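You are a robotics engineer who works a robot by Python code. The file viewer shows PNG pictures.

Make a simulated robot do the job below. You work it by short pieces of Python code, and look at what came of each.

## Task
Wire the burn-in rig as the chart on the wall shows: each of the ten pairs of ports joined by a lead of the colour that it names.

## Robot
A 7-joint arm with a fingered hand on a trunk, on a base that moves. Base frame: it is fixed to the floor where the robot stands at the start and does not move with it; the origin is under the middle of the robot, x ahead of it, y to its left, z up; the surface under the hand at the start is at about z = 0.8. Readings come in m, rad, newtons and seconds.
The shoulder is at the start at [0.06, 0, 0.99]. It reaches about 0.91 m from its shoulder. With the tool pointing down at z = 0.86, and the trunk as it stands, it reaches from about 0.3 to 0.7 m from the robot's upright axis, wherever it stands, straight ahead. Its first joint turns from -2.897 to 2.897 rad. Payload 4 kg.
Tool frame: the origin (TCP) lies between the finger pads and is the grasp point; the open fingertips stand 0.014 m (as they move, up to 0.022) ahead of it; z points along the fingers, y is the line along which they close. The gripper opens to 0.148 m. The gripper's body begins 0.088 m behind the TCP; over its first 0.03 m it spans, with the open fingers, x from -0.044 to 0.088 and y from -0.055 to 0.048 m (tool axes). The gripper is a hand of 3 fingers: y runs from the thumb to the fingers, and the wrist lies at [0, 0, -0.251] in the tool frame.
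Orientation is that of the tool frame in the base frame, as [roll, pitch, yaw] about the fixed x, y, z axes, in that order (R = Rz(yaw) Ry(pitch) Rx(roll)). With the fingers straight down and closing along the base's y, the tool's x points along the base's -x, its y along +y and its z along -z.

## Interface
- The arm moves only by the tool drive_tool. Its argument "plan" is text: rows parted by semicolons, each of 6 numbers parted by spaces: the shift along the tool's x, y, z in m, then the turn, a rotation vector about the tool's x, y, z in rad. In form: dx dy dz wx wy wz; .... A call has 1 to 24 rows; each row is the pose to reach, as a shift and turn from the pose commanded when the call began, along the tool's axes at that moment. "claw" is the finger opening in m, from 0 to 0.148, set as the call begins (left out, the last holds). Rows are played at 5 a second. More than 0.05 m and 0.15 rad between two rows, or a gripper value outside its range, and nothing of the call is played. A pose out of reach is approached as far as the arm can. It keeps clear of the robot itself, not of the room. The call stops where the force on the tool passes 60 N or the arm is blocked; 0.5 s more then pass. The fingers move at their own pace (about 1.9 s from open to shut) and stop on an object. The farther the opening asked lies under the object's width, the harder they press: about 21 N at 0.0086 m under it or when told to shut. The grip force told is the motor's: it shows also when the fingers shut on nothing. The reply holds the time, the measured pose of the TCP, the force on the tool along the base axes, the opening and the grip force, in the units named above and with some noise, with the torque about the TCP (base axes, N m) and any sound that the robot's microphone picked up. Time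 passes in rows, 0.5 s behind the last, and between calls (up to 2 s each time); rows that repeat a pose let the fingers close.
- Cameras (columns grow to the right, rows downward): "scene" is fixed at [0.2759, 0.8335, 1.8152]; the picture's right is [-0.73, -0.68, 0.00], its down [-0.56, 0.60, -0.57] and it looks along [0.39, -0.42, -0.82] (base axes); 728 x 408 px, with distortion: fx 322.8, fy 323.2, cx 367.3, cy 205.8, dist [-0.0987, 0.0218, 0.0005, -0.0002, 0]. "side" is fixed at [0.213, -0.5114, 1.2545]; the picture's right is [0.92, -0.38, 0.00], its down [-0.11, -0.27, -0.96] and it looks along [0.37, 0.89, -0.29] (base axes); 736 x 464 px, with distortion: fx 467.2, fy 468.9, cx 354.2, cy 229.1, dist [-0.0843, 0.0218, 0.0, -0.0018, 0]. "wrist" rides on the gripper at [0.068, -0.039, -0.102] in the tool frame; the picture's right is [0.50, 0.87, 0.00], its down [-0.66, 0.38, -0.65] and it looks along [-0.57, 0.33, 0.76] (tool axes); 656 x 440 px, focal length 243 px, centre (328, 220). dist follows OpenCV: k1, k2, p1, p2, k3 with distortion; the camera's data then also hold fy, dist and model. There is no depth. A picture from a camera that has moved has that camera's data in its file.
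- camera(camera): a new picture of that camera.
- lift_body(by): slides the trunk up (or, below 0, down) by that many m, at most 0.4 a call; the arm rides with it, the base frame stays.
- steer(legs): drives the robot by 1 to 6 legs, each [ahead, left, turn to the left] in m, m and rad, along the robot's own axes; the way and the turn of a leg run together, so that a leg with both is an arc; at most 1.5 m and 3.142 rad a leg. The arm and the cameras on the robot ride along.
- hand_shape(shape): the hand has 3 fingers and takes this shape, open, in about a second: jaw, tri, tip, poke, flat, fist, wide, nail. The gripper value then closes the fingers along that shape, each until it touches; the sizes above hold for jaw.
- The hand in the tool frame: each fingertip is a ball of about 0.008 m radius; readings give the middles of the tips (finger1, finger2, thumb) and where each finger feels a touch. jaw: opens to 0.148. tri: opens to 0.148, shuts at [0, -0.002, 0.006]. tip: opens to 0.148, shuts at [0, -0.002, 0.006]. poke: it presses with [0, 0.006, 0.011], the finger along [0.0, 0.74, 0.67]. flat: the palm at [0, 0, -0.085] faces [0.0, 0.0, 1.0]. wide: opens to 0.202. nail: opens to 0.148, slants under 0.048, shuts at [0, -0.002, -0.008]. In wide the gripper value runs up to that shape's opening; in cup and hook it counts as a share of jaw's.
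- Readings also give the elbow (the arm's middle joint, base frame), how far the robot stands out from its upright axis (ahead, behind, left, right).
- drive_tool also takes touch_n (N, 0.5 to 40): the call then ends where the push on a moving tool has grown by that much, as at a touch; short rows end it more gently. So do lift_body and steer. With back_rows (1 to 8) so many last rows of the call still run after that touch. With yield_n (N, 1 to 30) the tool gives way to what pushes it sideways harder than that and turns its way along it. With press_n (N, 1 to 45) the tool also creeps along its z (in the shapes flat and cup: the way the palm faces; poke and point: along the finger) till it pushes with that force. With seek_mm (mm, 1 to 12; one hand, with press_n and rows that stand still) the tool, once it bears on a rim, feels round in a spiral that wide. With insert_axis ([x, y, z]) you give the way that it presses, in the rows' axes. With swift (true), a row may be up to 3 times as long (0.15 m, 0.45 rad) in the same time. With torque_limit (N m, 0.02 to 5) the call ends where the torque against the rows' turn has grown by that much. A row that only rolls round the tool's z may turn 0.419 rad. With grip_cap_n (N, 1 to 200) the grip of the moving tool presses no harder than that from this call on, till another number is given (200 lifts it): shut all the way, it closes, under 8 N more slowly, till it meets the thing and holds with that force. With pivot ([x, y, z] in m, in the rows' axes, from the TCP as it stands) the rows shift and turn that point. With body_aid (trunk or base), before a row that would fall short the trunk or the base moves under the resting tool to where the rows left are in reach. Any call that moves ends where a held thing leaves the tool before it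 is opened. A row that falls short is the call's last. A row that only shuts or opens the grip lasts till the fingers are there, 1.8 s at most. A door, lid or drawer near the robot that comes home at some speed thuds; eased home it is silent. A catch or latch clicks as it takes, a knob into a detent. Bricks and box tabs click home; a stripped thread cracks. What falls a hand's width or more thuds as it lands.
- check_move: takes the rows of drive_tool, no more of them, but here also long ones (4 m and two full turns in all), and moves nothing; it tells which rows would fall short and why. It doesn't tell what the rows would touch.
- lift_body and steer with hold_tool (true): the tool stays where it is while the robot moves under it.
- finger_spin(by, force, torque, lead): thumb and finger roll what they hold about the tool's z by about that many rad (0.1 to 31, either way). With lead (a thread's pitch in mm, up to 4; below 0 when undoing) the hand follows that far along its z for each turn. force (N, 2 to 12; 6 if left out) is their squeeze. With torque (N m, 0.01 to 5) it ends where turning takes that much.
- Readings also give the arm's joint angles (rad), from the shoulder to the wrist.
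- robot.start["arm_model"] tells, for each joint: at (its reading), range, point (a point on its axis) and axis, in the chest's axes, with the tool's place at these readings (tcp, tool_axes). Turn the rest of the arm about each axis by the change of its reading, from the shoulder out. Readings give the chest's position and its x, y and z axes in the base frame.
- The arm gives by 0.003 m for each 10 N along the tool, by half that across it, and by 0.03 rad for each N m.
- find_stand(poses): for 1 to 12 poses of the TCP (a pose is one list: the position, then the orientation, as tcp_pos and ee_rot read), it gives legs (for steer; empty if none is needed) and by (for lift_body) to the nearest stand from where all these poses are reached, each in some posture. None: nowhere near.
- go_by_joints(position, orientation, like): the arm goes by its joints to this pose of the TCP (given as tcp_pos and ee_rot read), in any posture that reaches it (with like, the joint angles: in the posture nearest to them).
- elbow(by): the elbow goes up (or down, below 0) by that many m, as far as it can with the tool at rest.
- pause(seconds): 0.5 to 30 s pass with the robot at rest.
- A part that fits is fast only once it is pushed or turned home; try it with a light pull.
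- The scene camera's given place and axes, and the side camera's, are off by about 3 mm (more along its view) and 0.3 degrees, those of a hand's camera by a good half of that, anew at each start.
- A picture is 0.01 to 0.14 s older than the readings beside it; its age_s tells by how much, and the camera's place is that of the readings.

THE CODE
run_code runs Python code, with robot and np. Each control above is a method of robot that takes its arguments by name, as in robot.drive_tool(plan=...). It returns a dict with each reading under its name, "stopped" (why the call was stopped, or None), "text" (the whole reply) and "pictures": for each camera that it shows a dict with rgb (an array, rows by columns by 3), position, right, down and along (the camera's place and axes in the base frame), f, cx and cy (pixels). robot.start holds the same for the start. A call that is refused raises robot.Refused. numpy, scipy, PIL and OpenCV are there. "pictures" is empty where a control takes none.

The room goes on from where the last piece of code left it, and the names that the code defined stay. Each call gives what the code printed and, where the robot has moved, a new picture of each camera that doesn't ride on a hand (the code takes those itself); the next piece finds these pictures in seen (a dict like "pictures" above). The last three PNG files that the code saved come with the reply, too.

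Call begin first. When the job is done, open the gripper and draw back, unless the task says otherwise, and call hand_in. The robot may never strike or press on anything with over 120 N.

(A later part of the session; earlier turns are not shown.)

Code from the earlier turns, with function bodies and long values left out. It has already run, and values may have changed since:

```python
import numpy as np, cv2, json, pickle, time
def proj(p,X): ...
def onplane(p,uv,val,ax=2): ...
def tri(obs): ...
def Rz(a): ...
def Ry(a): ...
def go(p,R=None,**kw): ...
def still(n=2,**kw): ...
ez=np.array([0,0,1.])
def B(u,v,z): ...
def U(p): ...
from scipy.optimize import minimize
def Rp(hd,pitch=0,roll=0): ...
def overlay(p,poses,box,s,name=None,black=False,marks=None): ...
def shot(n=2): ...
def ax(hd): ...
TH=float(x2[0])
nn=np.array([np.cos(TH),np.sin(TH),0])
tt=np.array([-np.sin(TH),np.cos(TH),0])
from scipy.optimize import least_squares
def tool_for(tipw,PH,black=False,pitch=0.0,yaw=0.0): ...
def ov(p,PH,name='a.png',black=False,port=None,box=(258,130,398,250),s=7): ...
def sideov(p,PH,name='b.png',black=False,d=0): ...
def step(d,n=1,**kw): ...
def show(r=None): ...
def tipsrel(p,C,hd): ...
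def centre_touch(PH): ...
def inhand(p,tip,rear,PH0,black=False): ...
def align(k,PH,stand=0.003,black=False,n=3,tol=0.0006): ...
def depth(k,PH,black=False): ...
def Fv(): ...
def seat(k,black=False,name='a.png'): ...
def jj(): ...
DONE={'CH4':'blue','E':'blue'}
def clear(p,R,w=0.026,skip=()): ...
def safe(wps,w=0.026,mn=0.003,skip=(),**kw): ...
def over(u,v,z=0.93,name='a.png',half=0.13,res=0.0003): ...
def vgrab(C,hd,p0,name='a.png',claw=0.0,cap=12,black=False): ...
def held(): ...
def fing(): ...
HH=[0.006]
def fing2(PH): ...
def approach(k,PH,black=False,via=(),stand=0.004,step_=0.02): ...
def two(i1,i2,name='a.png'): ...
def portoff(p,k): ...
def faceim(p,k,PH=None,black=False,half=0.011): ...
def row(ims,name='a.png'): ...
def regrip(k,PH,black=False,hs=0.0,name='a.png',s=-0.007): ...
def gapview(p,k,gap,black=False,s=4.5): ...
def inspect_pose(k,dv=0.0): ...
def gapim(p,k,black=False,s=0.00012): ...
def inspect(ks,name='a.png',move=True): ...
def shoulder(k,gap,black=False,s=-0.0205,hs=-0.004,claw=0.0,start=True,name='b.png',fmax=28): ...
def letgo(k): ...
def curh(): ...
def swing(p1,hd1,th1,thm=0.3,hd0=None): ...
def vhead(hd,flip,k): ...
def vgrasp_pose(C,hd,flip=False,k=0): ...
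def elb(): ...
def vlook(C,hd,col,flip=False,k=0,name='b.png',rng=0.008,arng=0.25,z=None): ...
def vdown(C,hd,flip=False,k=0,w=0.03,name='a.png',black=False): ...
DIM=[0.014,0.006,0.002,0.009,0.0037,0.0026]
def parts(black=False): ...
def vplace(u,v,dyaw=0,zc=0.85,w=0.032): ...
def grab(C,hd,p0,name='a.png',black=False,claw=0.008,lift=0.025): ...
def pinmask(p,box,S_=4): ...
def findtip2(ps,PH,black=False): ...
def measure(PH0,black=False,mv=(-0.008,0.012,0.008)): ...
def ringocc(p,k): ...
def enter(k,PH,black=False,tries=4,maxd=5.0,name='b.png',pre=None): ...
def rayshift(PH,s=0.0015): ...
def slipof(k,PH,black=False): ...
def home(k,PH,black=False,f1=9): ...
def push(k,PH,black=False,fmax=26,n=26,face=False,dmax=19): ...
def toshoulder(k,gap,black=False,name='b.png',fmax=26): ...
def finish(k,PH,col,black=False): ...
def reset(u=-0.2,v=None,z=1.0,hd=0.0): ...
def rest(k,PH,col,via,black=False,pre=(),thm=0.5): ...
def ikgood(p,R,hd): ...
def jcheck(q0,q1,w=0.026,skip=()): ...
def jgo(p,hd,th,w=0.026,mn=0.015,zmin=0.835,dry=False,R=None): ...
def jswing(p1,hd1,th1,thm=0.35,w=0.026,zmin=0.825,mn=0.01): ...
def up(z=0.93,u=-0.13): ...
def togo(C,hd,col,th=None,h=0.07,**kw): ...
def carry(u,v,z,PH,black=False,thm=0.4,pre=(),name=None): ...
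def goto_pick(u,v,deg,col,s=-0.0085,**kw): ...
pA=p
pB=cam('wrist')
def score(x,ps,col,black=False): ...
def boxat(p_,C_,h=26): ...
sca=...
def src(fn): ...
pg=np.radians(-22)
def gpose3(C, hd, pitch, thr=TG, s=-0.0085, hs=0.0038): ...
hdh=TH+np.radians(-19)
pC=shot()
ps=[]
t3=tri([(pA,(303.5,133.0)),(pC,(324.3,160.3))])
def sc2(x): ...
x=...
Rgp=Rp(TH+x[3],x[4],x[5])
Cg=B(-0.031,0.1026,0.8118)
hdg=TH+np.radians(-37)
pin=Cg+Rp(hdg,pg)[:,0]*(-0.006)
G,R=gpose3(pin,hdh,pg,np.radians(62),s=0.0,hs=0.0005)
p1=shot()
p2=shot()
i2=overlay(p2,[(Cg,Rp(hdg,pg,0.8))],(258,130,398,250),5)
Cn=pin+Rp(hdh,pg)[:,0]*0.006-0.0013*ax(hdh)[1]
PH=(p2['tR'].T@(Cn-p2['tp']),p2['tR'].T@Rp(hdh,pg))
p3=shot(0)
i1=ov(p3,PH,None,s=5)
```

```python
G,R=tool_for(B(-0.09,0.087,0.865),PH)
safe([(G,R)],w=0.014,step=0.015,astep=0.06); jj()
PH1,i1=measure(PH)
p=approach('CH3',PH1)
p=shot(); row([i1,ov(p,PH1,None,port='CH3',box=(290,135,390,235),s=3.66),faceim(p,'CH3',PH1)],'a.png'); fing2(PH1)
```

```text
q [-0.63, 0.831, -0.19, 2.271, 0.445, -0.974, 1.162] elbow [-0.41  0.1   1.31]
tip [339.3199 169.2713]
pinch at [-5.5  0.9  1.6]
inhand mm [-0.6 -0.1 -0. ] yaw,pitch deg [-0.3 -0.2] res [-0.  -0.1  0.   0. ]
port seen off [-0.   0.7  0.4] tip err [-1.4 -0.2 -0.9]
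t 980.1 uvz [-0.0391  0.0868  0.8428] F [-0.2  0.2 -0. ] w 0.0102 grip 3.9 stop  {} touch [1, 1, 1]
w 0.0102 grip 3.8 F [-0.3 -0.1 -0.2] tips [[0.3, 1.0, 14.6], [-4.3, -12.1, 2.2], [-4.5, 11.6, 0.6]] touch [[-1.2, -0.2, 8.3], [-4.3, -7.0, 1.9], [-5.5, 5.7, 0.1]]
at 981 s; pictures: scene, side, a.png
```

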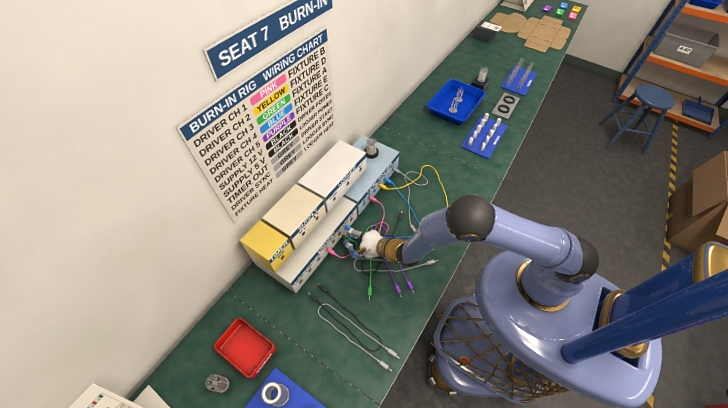

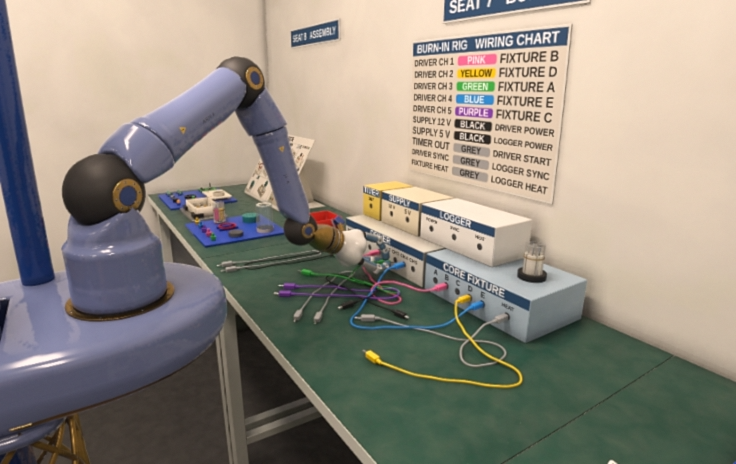

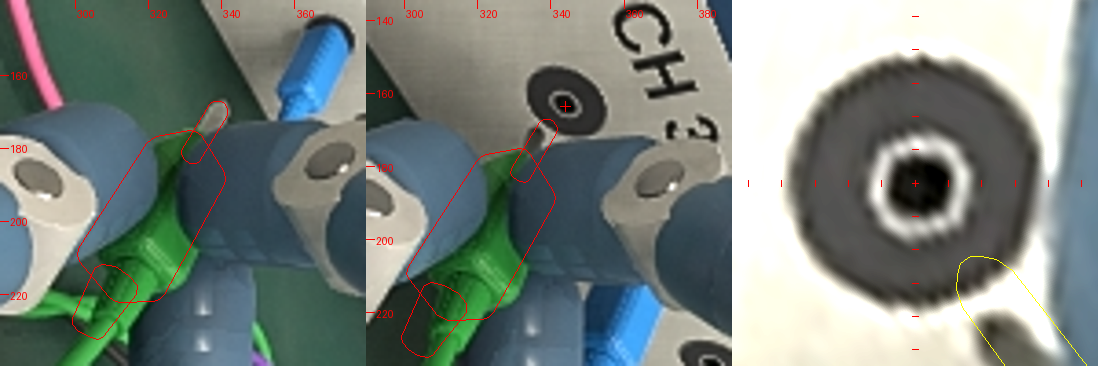

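```python
PH2=inhand(p,np.array([335.7,171.2]),None,PH1,False)
p,d=align('CH3',PH2,0.003,False,n=2)
p=shot(); i1=ov(p,PH2,None,port='CH3',box=(290,135,390,235),s=3.66)
ok=enter('CH3',PH2,False,tries=1,pre=i1,name='a.png'); print(ok); show()
```

```text
inhand mm [-1.3  0.  -0.3] yaw,pitch deg [ 0.1 -3. ] res [ 0.1 -0.1  0.   0. ]
port seen off [-0.   0.7  0.6] tip err [-3.9 -0.1 -3. ]
port seen off [ 0.  -0.3 -0.1] tip err [-1.7 -0.2 -1.8]
depth -3.7 [-1.7 -0.3  0.2] miss v,z [-2.9 -2.9] ring 0.7
False
t 985.8 uvz [-0.0358  0.0858  0.8472] F [-1.7 -0.3  0.2] w 0.0086 grip 3.1 stop  {} touch [1, 1, 1]
at 986 s; pictures: scene, side, a.png
```

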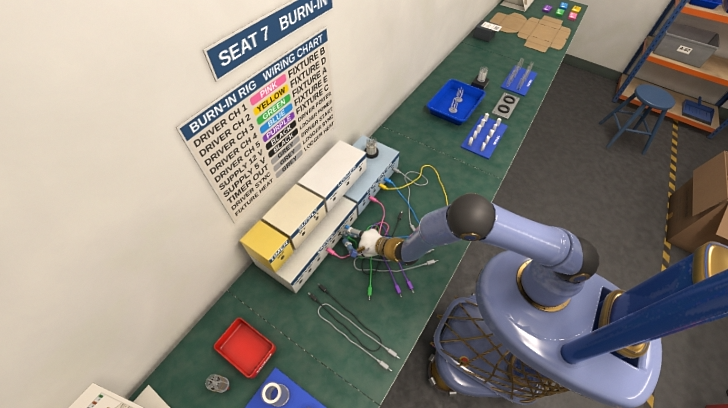

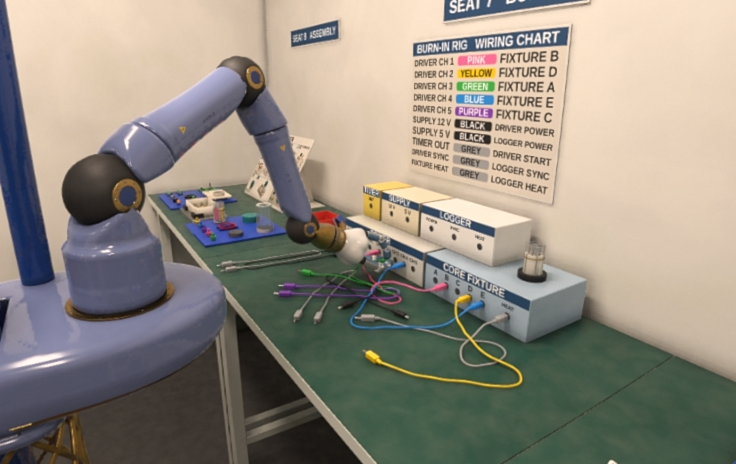

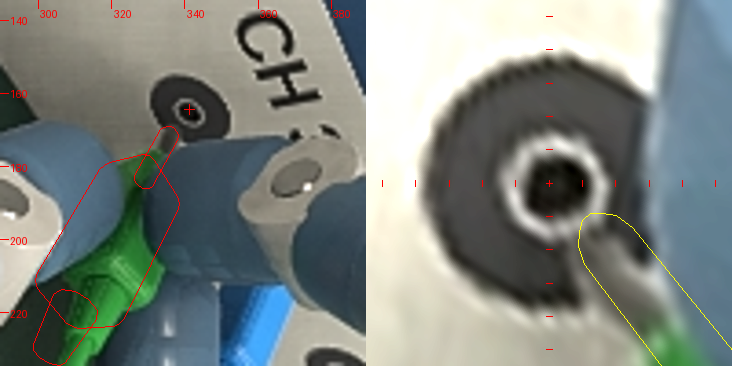

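```python
p=shot(); fing2(PH2); show()
i1=ov(p,PH2,None,port='CH3',box=(285,140,375,250),s=7)
i2=sideov(p,PH2,None)
print(type(i2))
row([i1,i2.resize((int(i2.size[0]*770/i2.size[1]),770))])
```

```text
w 0.0092 grip 2.7 F [-2.2  0.4  0.2] tips [[0.6, 0.4, 15.0], [-3.3, -12.4, 2.7], [-3.1, 11.6, 1.1]] touch [[0.0, 0.3, 8.8], [-1.7, -5.8, 2.1], [-3.0, 5.2, 1.3]]
t 986.6 uvz [-0.0358  0.0858  0.8472] F [-2.2  0.4  0.2] w 0.0092 grip 2.7 stop  {} touch [1, 1, 1]
Traceback (most recent call last):
  File "code113", line 3, in <module>
    i2=sideov(p,PH2,None)
ValueError: unknown file extension:
at 987 s; pictures: scene, side
```

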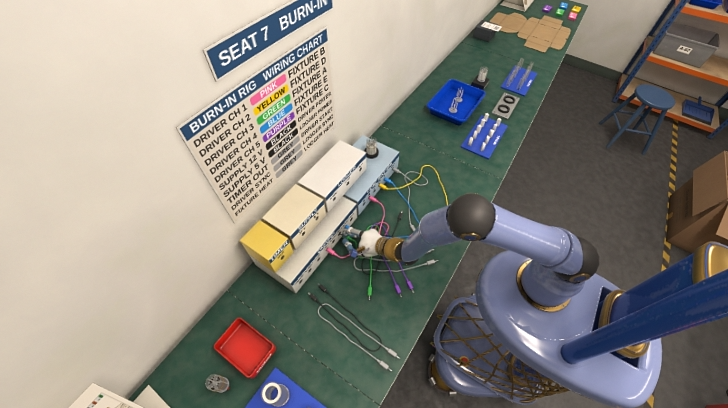

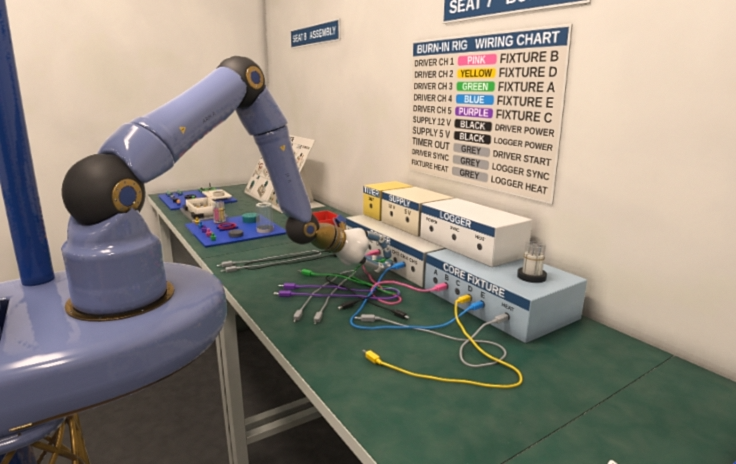

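```python
i1.save('a.png'); sideov(p,PH2,'b.png')
for fn in (inhand,parts,push,toshoulder,shoulder,centre_touch,rayshift,align): src(fn); print()
```

```text
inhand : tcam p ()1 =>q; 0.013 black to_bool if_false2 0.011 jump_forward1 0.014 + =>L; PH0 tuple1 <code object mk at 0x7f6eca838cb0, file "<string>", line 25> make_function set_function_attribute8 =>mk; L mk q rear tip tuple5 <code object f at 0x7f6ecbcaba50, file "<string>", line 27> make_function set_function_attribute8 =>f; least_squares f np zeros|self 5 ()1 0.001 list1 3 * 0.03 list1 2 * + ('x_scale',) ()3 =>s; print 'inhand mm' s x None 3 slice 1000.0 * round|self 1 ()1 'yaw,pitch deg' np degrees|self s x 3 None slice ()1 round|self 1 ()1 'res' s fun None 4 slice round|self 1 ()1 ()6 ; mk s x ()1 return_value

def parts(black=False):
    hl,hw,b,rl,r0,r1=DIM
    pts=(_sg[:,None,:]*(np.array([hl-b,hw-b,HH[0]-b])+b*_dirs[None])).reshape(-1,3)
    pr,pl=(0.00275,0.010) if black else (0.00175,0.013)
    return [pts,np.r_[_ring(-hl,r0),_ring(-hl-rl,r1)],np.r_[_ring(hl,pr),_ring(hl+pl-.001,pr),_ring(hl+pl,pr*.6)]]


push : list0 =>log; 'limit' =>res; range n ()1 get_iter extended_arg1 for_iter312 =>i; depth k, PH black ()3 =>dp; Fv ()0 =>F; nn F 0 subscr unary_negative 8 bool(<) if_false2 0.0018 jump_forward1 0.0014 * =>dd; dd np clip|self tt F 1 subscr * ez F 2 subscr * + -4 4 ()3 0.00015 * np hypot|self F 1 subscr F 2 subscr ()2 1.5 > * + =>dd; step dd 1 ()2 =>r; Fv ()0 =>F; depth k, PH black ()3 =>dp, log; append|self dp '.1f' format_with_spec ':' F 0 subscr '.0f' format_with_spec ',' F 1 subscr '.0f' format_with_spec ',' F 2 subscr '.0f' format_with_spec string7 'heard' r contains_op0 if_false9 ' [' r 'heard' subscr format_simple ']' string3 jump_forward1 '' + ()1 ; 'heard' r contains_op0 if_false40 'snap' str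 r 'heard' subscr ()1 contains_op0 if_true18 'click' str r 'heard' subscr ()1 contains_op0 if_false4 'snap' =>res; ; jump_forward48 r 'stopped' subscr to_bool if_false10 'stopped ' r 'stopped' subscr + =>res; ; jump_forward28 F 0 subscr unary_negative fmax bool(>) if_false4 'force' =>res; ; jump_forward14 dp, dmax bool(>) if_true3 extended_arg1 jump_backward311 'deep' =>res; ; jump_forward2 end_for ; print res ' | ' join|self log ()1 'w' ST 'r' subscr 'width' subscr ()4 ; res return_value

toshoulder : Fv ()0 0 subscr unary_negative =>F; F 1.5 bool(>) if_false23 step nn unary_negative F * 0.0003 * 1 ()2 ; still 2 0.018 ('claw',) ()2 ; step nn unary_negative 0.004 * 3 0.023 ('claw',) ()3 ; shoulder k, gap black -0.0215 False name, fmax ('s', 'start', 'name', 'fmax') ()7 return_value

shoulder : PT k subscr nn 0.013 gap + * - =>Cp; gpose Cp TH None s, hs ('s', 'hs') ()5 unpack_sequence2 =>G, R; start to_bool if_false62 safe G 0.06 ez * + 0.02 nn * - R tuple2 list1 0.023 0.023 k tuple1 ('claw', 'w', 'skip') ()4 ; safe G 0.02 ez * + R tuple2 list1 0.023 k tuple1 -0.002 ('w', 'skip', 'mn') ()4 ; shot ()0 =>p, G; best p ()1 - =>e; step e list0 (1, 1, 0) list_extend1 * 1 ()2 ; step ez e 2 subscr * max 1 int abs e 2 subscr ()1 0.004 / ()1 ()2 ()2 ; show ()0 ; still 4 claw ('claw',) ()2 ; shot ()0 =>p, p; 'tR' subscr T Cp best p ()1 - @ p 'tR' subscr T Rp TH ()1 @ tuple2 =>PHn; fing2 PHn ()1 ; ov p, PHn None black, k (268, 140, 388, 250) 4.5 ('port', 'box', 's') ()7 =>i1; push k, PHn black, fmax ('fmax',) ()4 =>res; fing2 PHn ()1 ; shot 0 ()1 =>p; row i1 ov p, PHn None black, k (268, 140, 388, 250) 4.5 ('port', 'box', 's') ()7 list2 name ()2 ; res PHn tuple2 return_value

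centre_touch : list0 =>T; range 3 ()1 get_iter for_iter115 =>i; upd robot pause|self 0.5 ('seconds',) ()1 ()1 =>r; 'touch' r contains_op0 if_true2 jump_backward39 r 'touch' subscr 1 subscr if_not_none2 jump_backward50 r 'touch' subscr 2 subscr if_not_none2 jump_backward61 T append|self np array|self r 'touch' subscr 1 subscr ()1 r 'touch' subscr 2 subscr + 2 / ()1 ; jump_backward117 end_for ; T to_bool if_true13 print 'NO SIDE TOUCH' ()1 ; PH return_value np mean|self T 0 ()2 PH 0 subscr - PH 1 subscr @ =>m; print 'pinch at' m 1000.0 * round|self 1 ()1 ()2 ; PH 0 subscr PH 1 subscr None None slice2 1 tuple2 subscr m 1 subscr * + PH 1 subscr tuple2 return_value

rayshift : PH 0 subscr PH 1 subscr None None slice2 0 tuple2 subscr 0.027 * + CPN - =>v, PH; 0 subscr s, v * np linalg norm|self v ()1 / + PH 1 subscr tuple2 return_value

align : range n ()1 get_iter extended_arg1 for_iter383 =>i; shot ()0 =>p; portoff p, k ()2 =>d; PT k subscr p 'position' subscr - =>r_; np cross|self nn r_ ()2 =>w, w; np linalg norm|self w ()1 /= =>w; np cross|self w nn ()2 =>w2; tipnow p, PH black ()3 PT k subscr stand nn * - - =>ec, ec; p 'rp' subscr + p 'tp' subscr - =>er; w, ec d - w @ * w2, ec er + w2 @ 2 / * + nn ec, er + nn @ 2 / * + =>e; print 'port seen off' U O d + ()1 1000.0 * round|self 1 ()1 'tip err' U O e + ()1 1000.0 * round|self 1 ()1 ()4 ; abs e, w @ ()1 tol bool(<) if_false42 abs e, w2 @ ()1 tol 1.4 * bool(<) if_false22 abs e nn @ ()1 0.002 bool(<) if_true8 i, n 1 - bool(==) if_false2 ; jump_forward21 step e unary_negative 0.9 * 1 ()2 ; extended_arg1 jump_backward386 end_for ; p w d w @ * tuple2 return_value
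at 987 s; pictures: a.png, b.png
```

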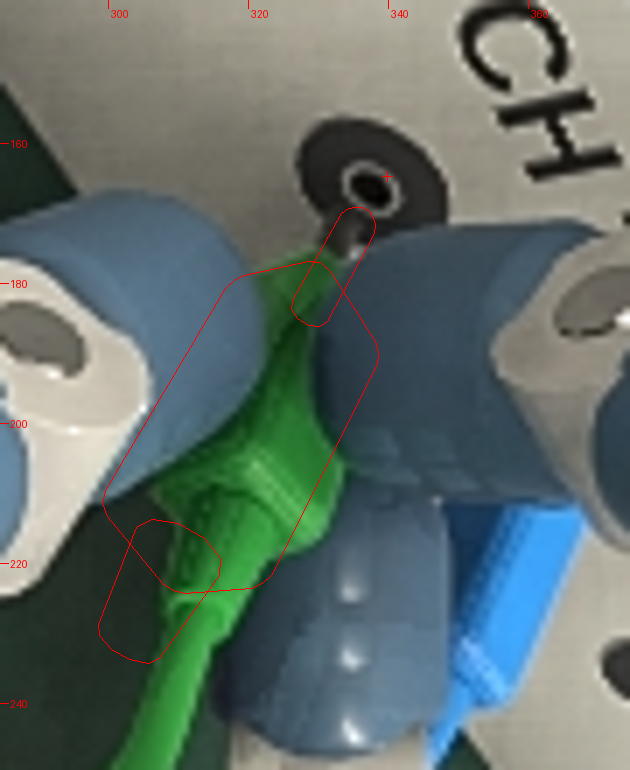

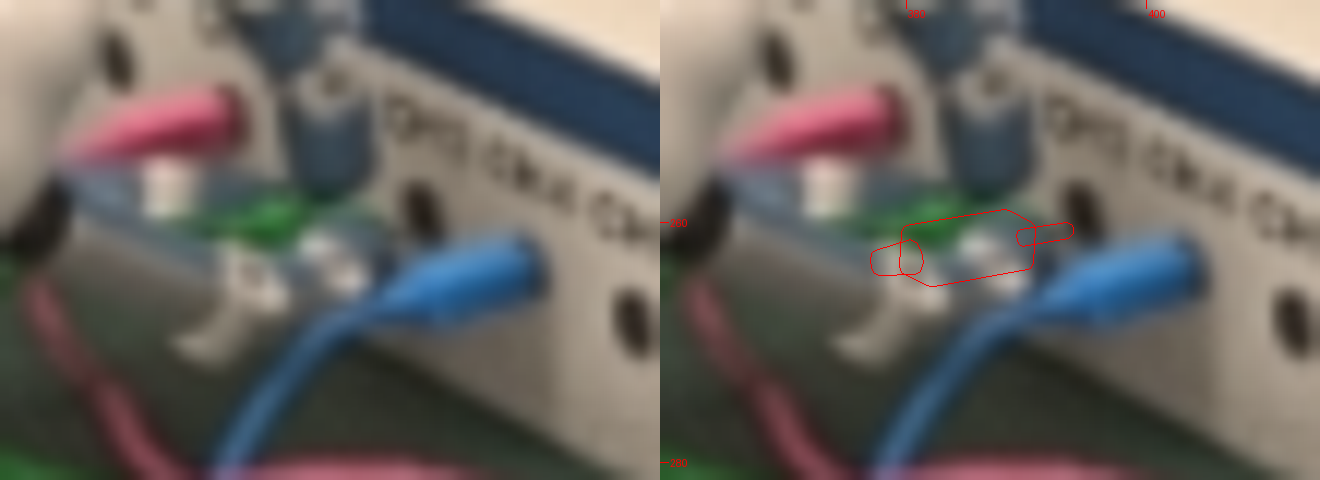

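```python
print(DIM,HH)
def fitfeat(p,PH0,feats,touch=None,black=False):
    # feats: list of (s along axis, pixel); returns PH
    def mk(x):
        return (PH0[0]+PH0[1]@x[:3], PH0[1]@Rz(x[3])@Ry(-x[4]))
    def res(x):
        P=mk(x); C_=p['tp']+p['tR']@P[0]; a=p['tR']@P[1][:,0]; r=[]
        for s,uv in feats: r+=list((np.ravel(proj(p,C_+s*a))-np.array(uv))/0.8)
        r+=[(x[1]-0.004*x[3])/0.0007,x[2]/0.002,x[0]/0.004,x[3]/0.15,x[4]/0.3]
        if touch is not None: r.append((U(C_+a*0.0265)[0]-touch)/0.0007)
        return r
    s=least_squares(res,np.zeros(5),x_scale=[.001]*3+[.03]*2)
    P=mk(s.x); a=p['tR']@P[1][:,0]; C_=p['tp']+p['tR']@P[0]
    print('d',(s.x[:3]*1e3).round(1),np.degrees(s.x[3:]).round(1),'res',np.round(s.fun,1),'axis yaw,pitch',np.degrees([np.arctan2(a@tt,a@nn),np.arcsin(a[2])]).round(1),'tip',U(C_+a*0.027))
    return P
ft=[(0.026,(334.8,171.0)),(-0.014,(317.3,212.5)),(-0.014-DIM[3],(312.5,227))]
PH3=fitfeat(p,PH2,ft)
PH3=fitfeat(p,PH2,ft,touch=-0.0005)
ov(p,PH3,'a.png',port='CH3',box=(285,140,375,250),s=7); sideov(p,PH3,'b.png')
```

```text
[0.014, 0.006, 0.002, 0.009, 0.0037, 0.0026] [0.0055]
d [ 2.6 -0.2  1.7] [-1.4 -8.8] res [-0.1 -0.3  0.   1.6 -0.1 -1.3 -0.2  0.9  0.7 -0.2 -0.5] axis yaw,pitch [ -1.2 -11.8] tip [-0.0019  0.0853  0.8313]
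d [ 3.7 -0.9  0.8] [-0.9 -8.2] res [-0.  -0.7 -0.   1.3 -0.2 -1.6 -1.2  0.4  0.9 -0.1 -0.5 -1.1] axis yaw,pitch [ -0.7 -11.3] tip [-0.0008  0.0848  0.8306]
at 987 s; pictures: a.png, b.png
```

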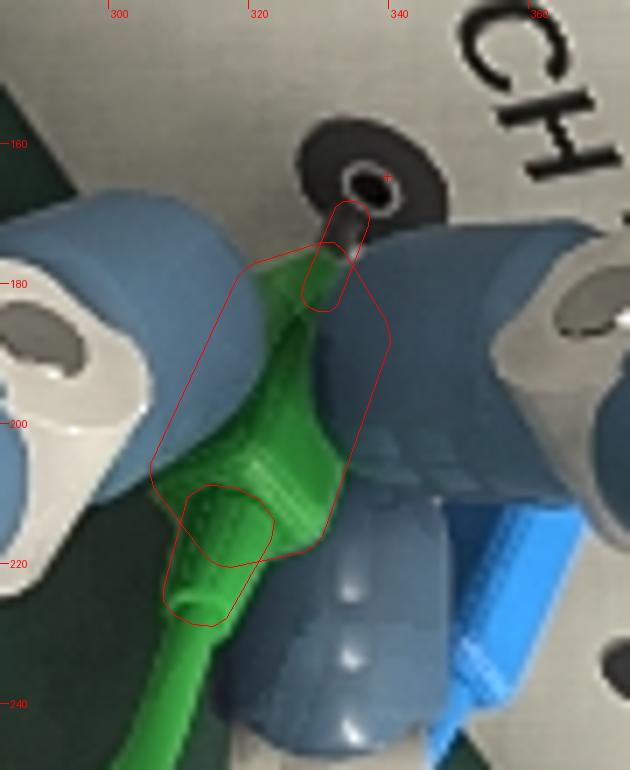

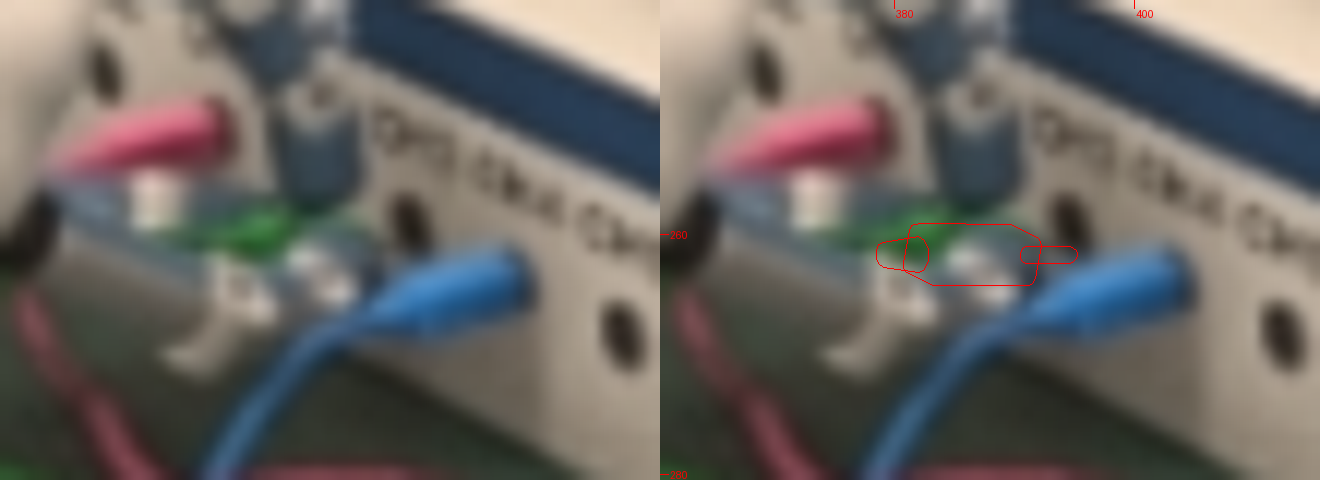

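```python
step(-0.003*nn,1)
p,d=align('CH3',PH3,0.003,False,n=3)
p=shot(); i1=ov(p,PH3,None,port='CH3',box=(290,135,390,235),s=3.66)
ok=enter('CH3',PH3,False,tries=1,maxd=3.5,pre=i1,name='a.png'); print(ok); show()
p=shot(0); ov(p,PH3,'b.png',port='CH3',box=(285,140,375,250),s=7)
```

```text
port seen off [ 0.  -0.4  0.1] tip err [ 1.7 -1.6 -3.3]
port seen off [-0.   0.4  0.4] tip err [-0.4 -0.5 -0.8]
port seen off [ 0.  -1.2 -1.3] tip err [ 0.6  0.  -0. ]
depth 1.1 [-0.1  0.2  0.1] miss v,z [0.6 0.1] ring -0.04
False
t 993.0 uvz [-0.0341  0.0889  0.8512] F [-0.1  0.2  0.1] w 0.0085 grip 2.8 stop  {} touch [1, 1, 1]
at 993 s; pictures: scene, side, a.png, b.png
```

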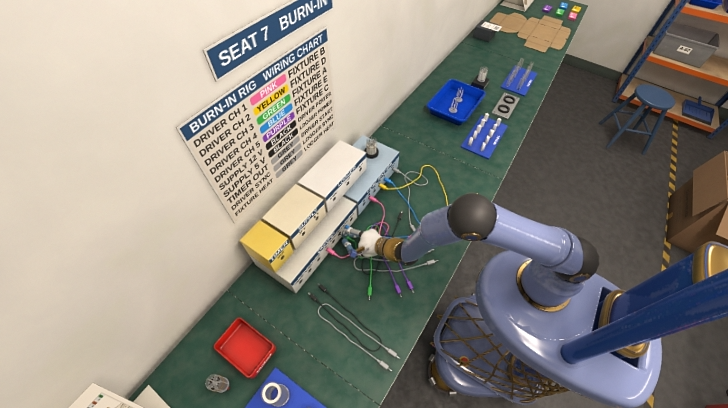

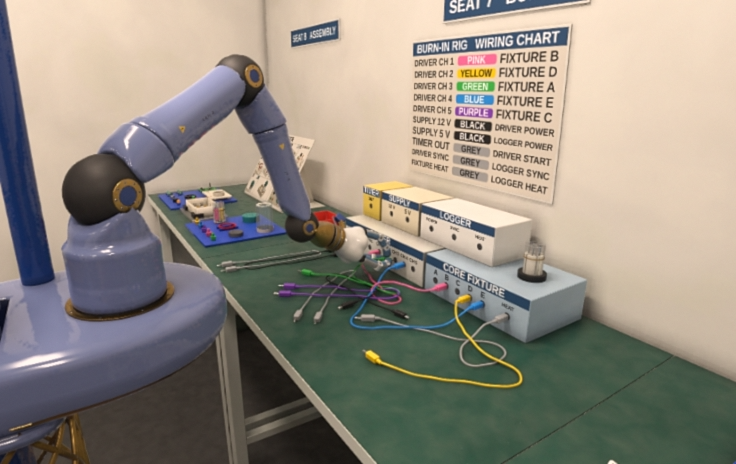

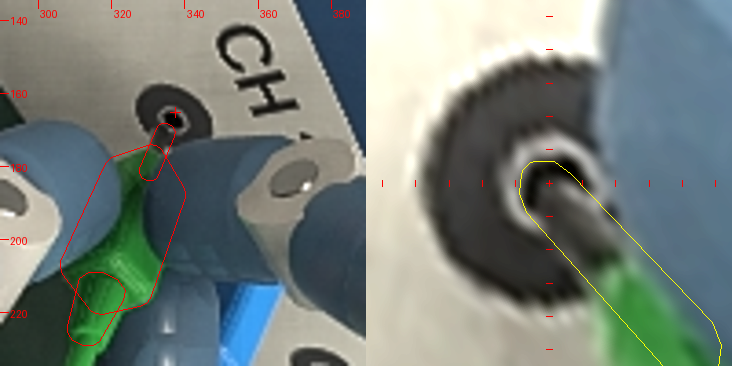

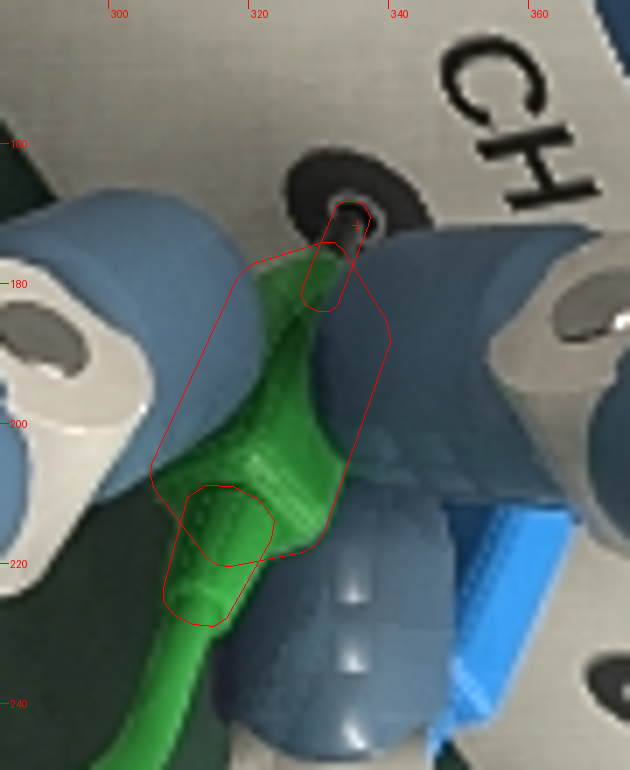

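```python
for i in range(5):
    r=step(0.0012*nn-0.0005*ez,1); print(round(depth('CH3',PH3),1),Fv(),r.get('heard'))
    if -Fv()[0]>7: break
p=shot(); row([ov(p,PH3,None,port='CH3',box=(285,140,375,250),s=5),faceim(p,'CH3',PH3)]); fing2(PH3)
```

```text
2.8 [-0.2 -0.5  0.6] None
2.8 [-1.   0.1 -0.2] None
4.1 [-2.   0.9 -0.1] None
4.3 [-3.8  0.8  0.4] None
4.8 [-4.2 -0.9  0.5] None
w 0.0088 grip 2.0 F [-3.8 -0.1  0.5] tips [[-4.1, 1.5, 14.7], [-6.9, -11.9, 0.5], [-7.3, 12.8, -0.9]] touch [None, [-5.2, -5.9, -0.3], [-6.8, 6.6, -0.8]]
at 997 s; pictures: scene, side, a.png
```

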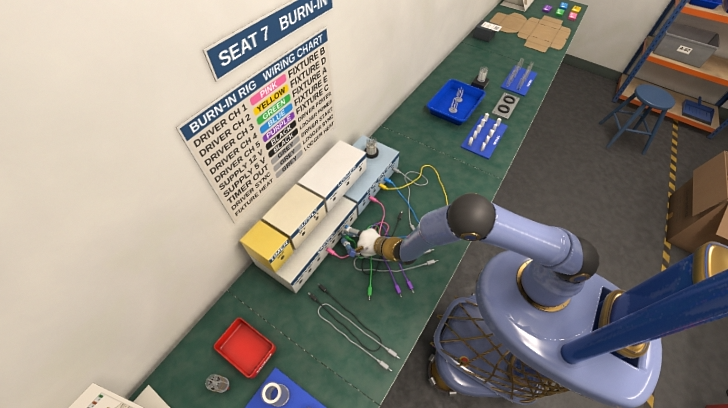

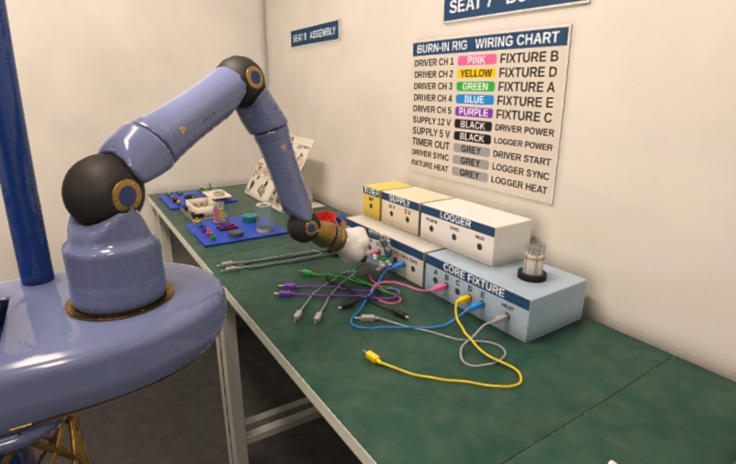

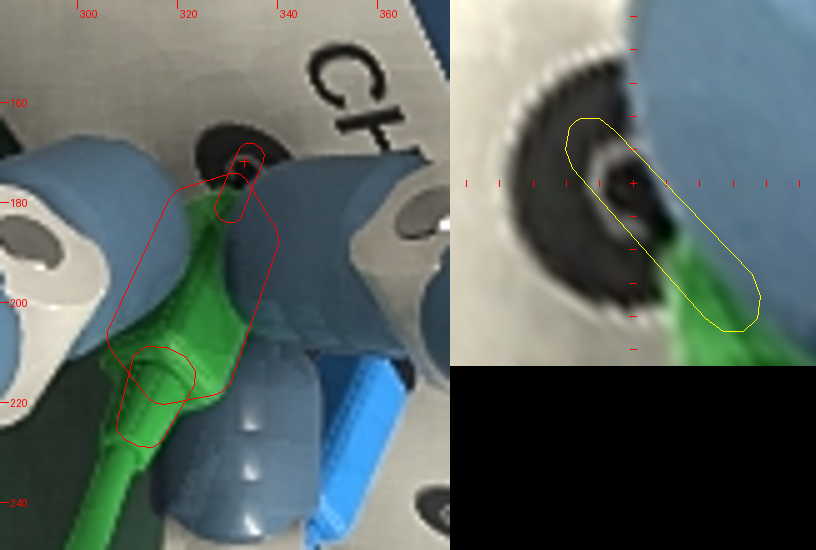

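```python
for i in range(3):
    r=step(-0.001*ez+0.0002*nn,1); print(round(depth('CH3',PH3),1),Fv(),r.get('heard'))
    if Fv()[2]>2.5: break
still(3,claw=0.004); fing2(PH3)
p=shot(0); i1=ov(p,PH3,None,port='CH3',box=(285,140,375,250),s=5)
res=push('CH3',PH3,False,fmax=10,dmax=12)
p=shot(); row([i1,ov(p,PH3,None,port='CH3',box=(285,140,375,250),s=5)]); fing2(PH3); sideov(p,PH3,'b.png')
```

```text
6.9 [-3.5  0.4 -0.4] None
5.6 [-2.3  0.8  1.6] None
5.4 [-1.1 -0.2  1.5] None
w 0.0083 grip 7.2 F [-1.3 -0.4  1.2] tips [[-5.3, 2.0, 13.0], [-5.7, -10.7, 1.7], [-7.3, 12.4, -0.5]] touch [[-2.6, 0.5, 7.8], [-6.4, -4.5, 1.9], [-6.3, 6.5, 0.2]]
force 7.8:-4,0,1 | 9.4:-4,0,2 | 10.3:-4,-0,2 | 10.9:-9,-2,1 | 11.3:-11,-1,2 w 0.0083
w 0.0083 grip 10.7 F [-10.8  -0.7   1.4] tips [[-6.4, 0.2, 12.2], [-5.3, -11.2, 1.2], [-7.0, 11.9, 0.6]] touch [[-2.2, -1.5, 5.6], [-6.2, -5.1, 0.5], [-7.9, 7.2, 0.1]]
at 1004 s; pictures: scene, side, a.png, b.png
```

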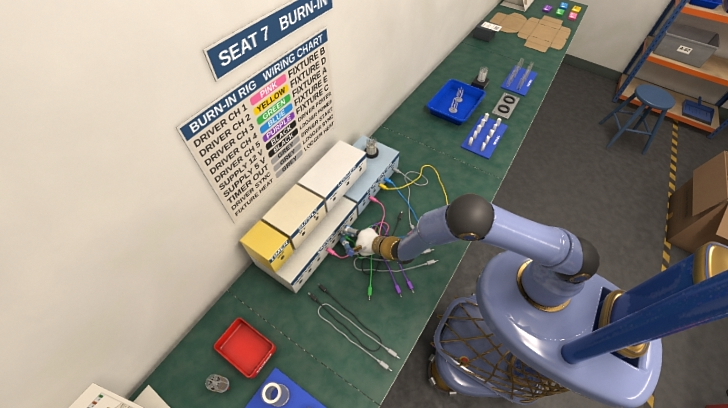

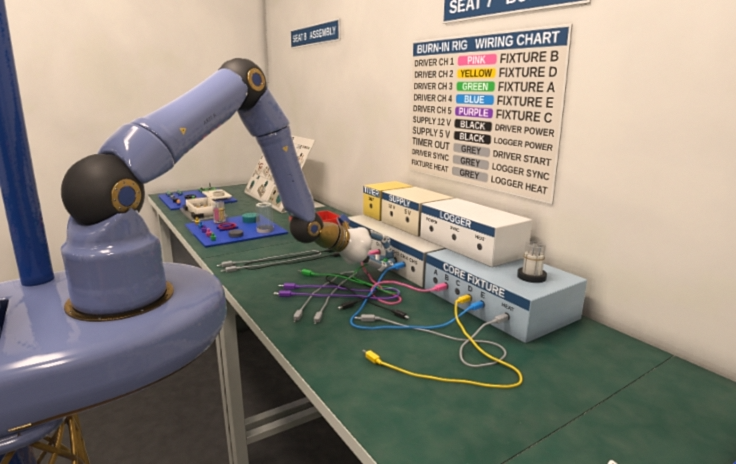

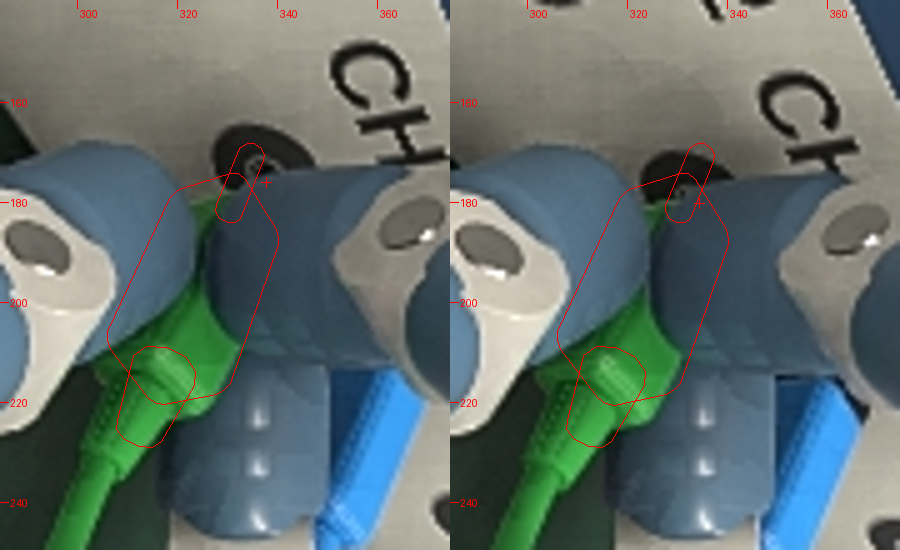

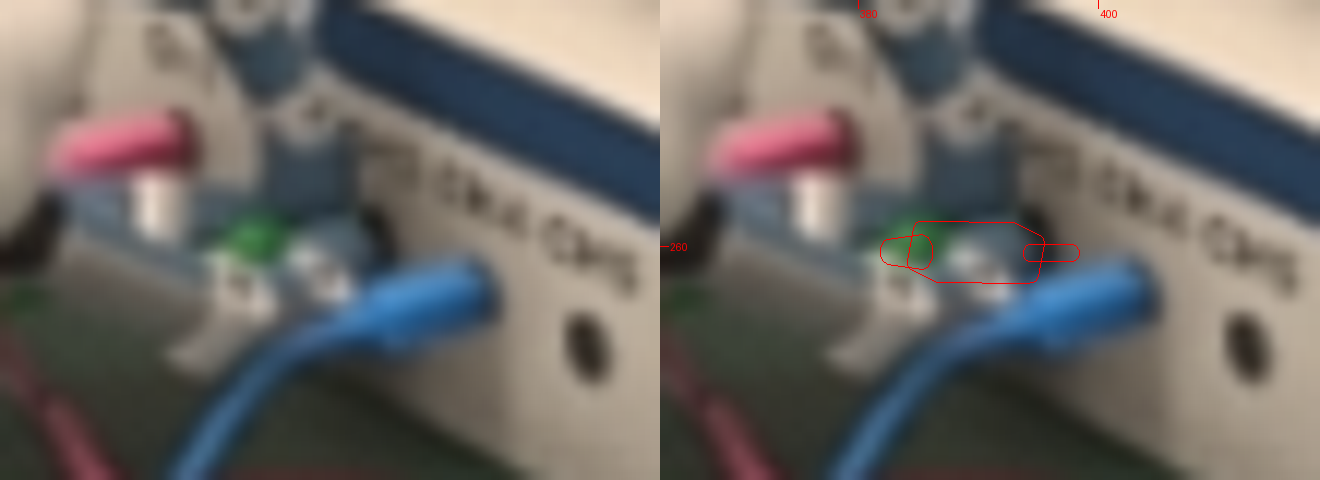

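```python
res=push('CH3',PH3,False,fmax=16,dmax=17)
fing2(PH3)
if res=='snap':
    DONE['CH3']='green'; letgo('CH3'); seat('CH3')
else:
    p=shot(0); ov(p,PH3,'a.png',port='CH3',box=(285,140,375,250),s=5)
```

```text
force 11.8:-13,-1,1 | 13.3:-14,-1,2 | 13.0:-16,-1,2 | 14.2:-16,-2,2 w 0.0086
w 0.0086 grip 10.7 F [-16.4  -1.8   1.7] tips [[-8.0, 0.6, 10.0], [-7.1, -9.8, 1.0], [-7.0, 11.9, 0.6]] touch [[-2.5, -1.5, 5.1], [-6.2, -5.3, 0.7], [-7.7, 6.3, 0.3]]
at 1006 s; pictures: scene, side, a.png
```

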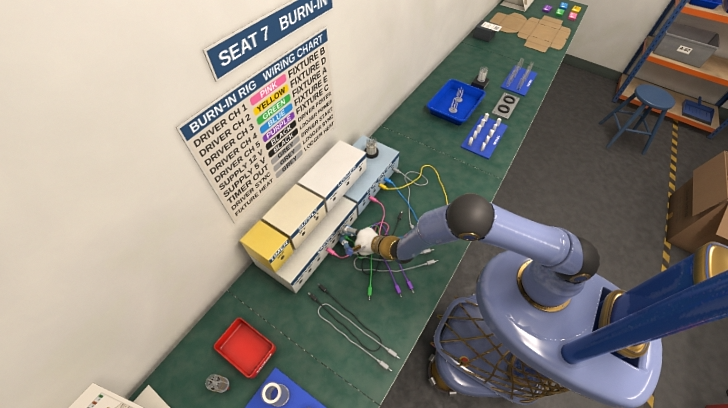

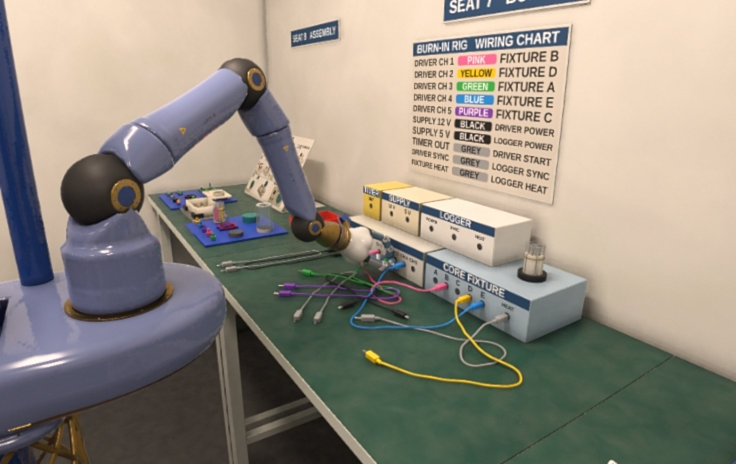

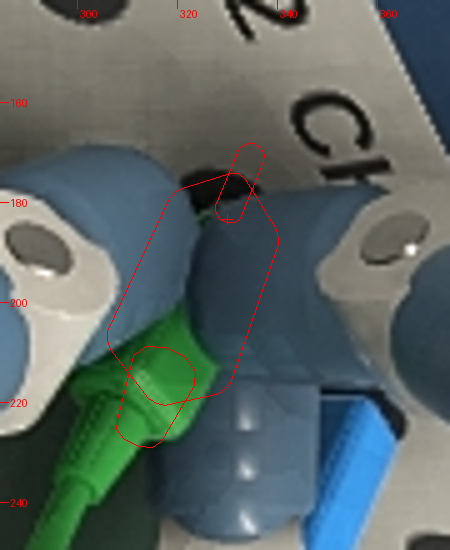

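```python
letgo('CH3'); seat('CH3',name='b.png')
p=shot(); print(type(gapview(p,'CH3',0.003)))
row([gapview(p,'CH3',g) for g in (0.0,0.002,0.004)],'a.png')
```

```text
t 1009.1 uvz [-0.028   0.0894  0.8458] F [-1.1  4.1  0.7] w 0.0233 grip 0.1 stop  {} touch [0, 1, 0]
t 1010.4 uvz [-0.0387  0.0884  0.8692] F [-0.4 -0.1  0. ] w 0.023 grip 0.0 stop  {} touch []
<class 'PIL.Image.Image'>
at 1012 s; pictures: scene, side, b.png, a.png
```

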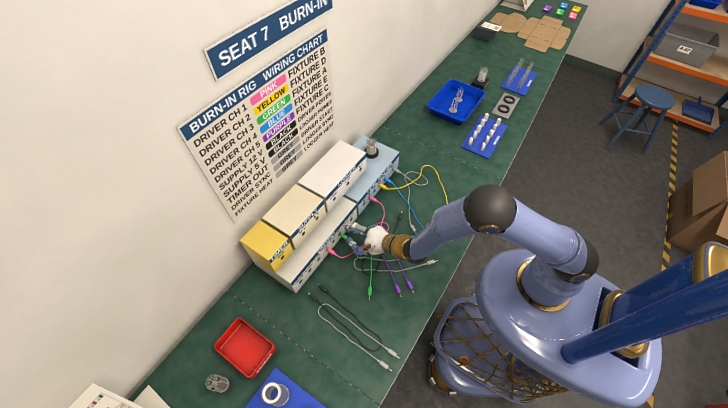

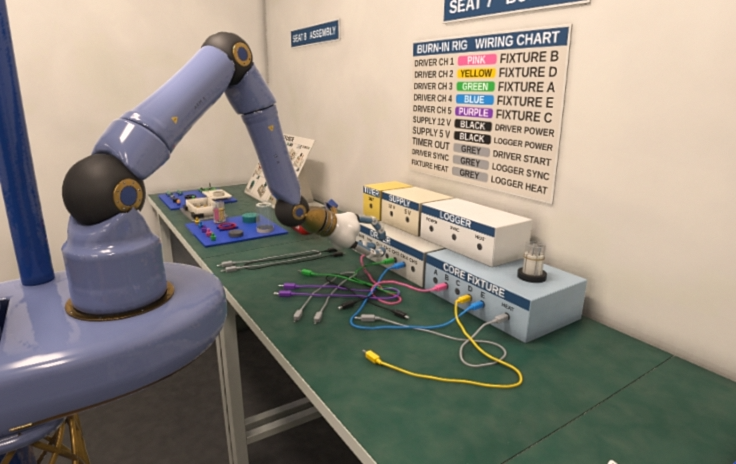

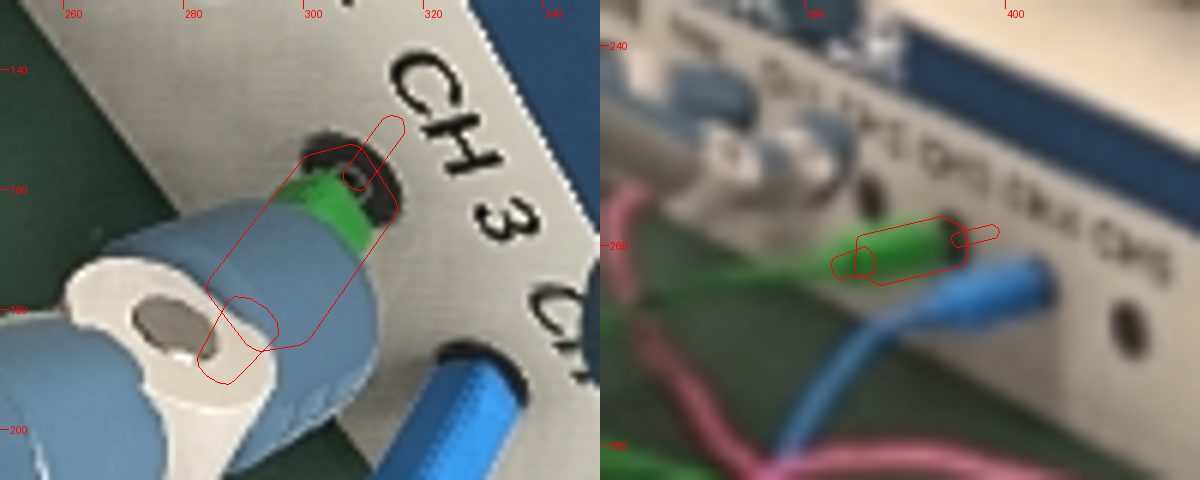

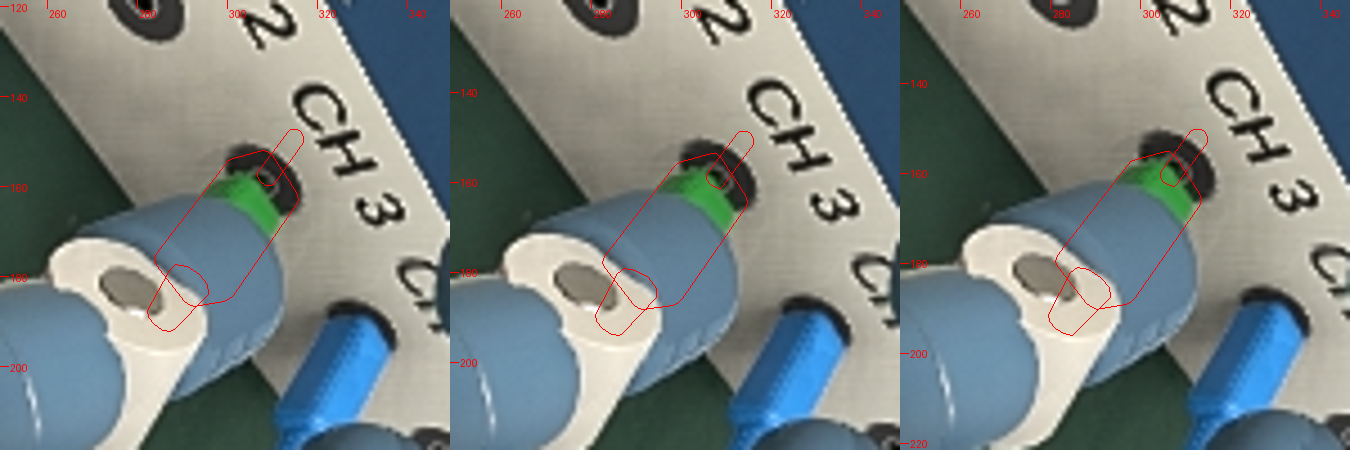

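```python
res,_=shoulder('CH3',0.0065,s=-0.0215,fmax=26)
print(res)
if res=='snap':
    DONE['CH3']='green'; letgo('CH3'); seat('CH3')
```

```text
t 1017.8 uvz [-0.0412  0.0887  0.8411] F [-1.1  0.8  0.2] w 0.0227 grip 0.1 stop  {} touch []
w 0.0014 grip 5.1 F [-2.8 -2.1  5.9] tips [[-17.5, 0.7, 11.3], [-21.7, -6.6, 2.3], [-22.6, 6.9, 3.4]] touch [None, [-15.7, -3.6, -1.9], [-21.7, 4.0, 1.7]]
force 7.6:-5,-1,5 | 9.2:-10,-3,3 | 9.5:-11,-1,4 | 9.7:-14,-2,2 | 9.9:-16,-2,5 | 11.1:-18,-0,3 | 11.3:-22,-0,4 | 11.5:-22,-0,3 | 11.2:-25,-1,3 | 10.9:-27,-0,4 w 0.0023
w 0.0023 grip 5.3 F [-26.6  -0.3   3.5] tips [[-19.8, 1.3, 9.0], [-24.0, -5.1, 0.3], [-22.8, 8.6, 3.0]] touch [None, [-16.9, -1.9, -3.4], [-16.0, 7.9, -2.1]]
force
at 1025 s; pictures: scene, side, b.png
```

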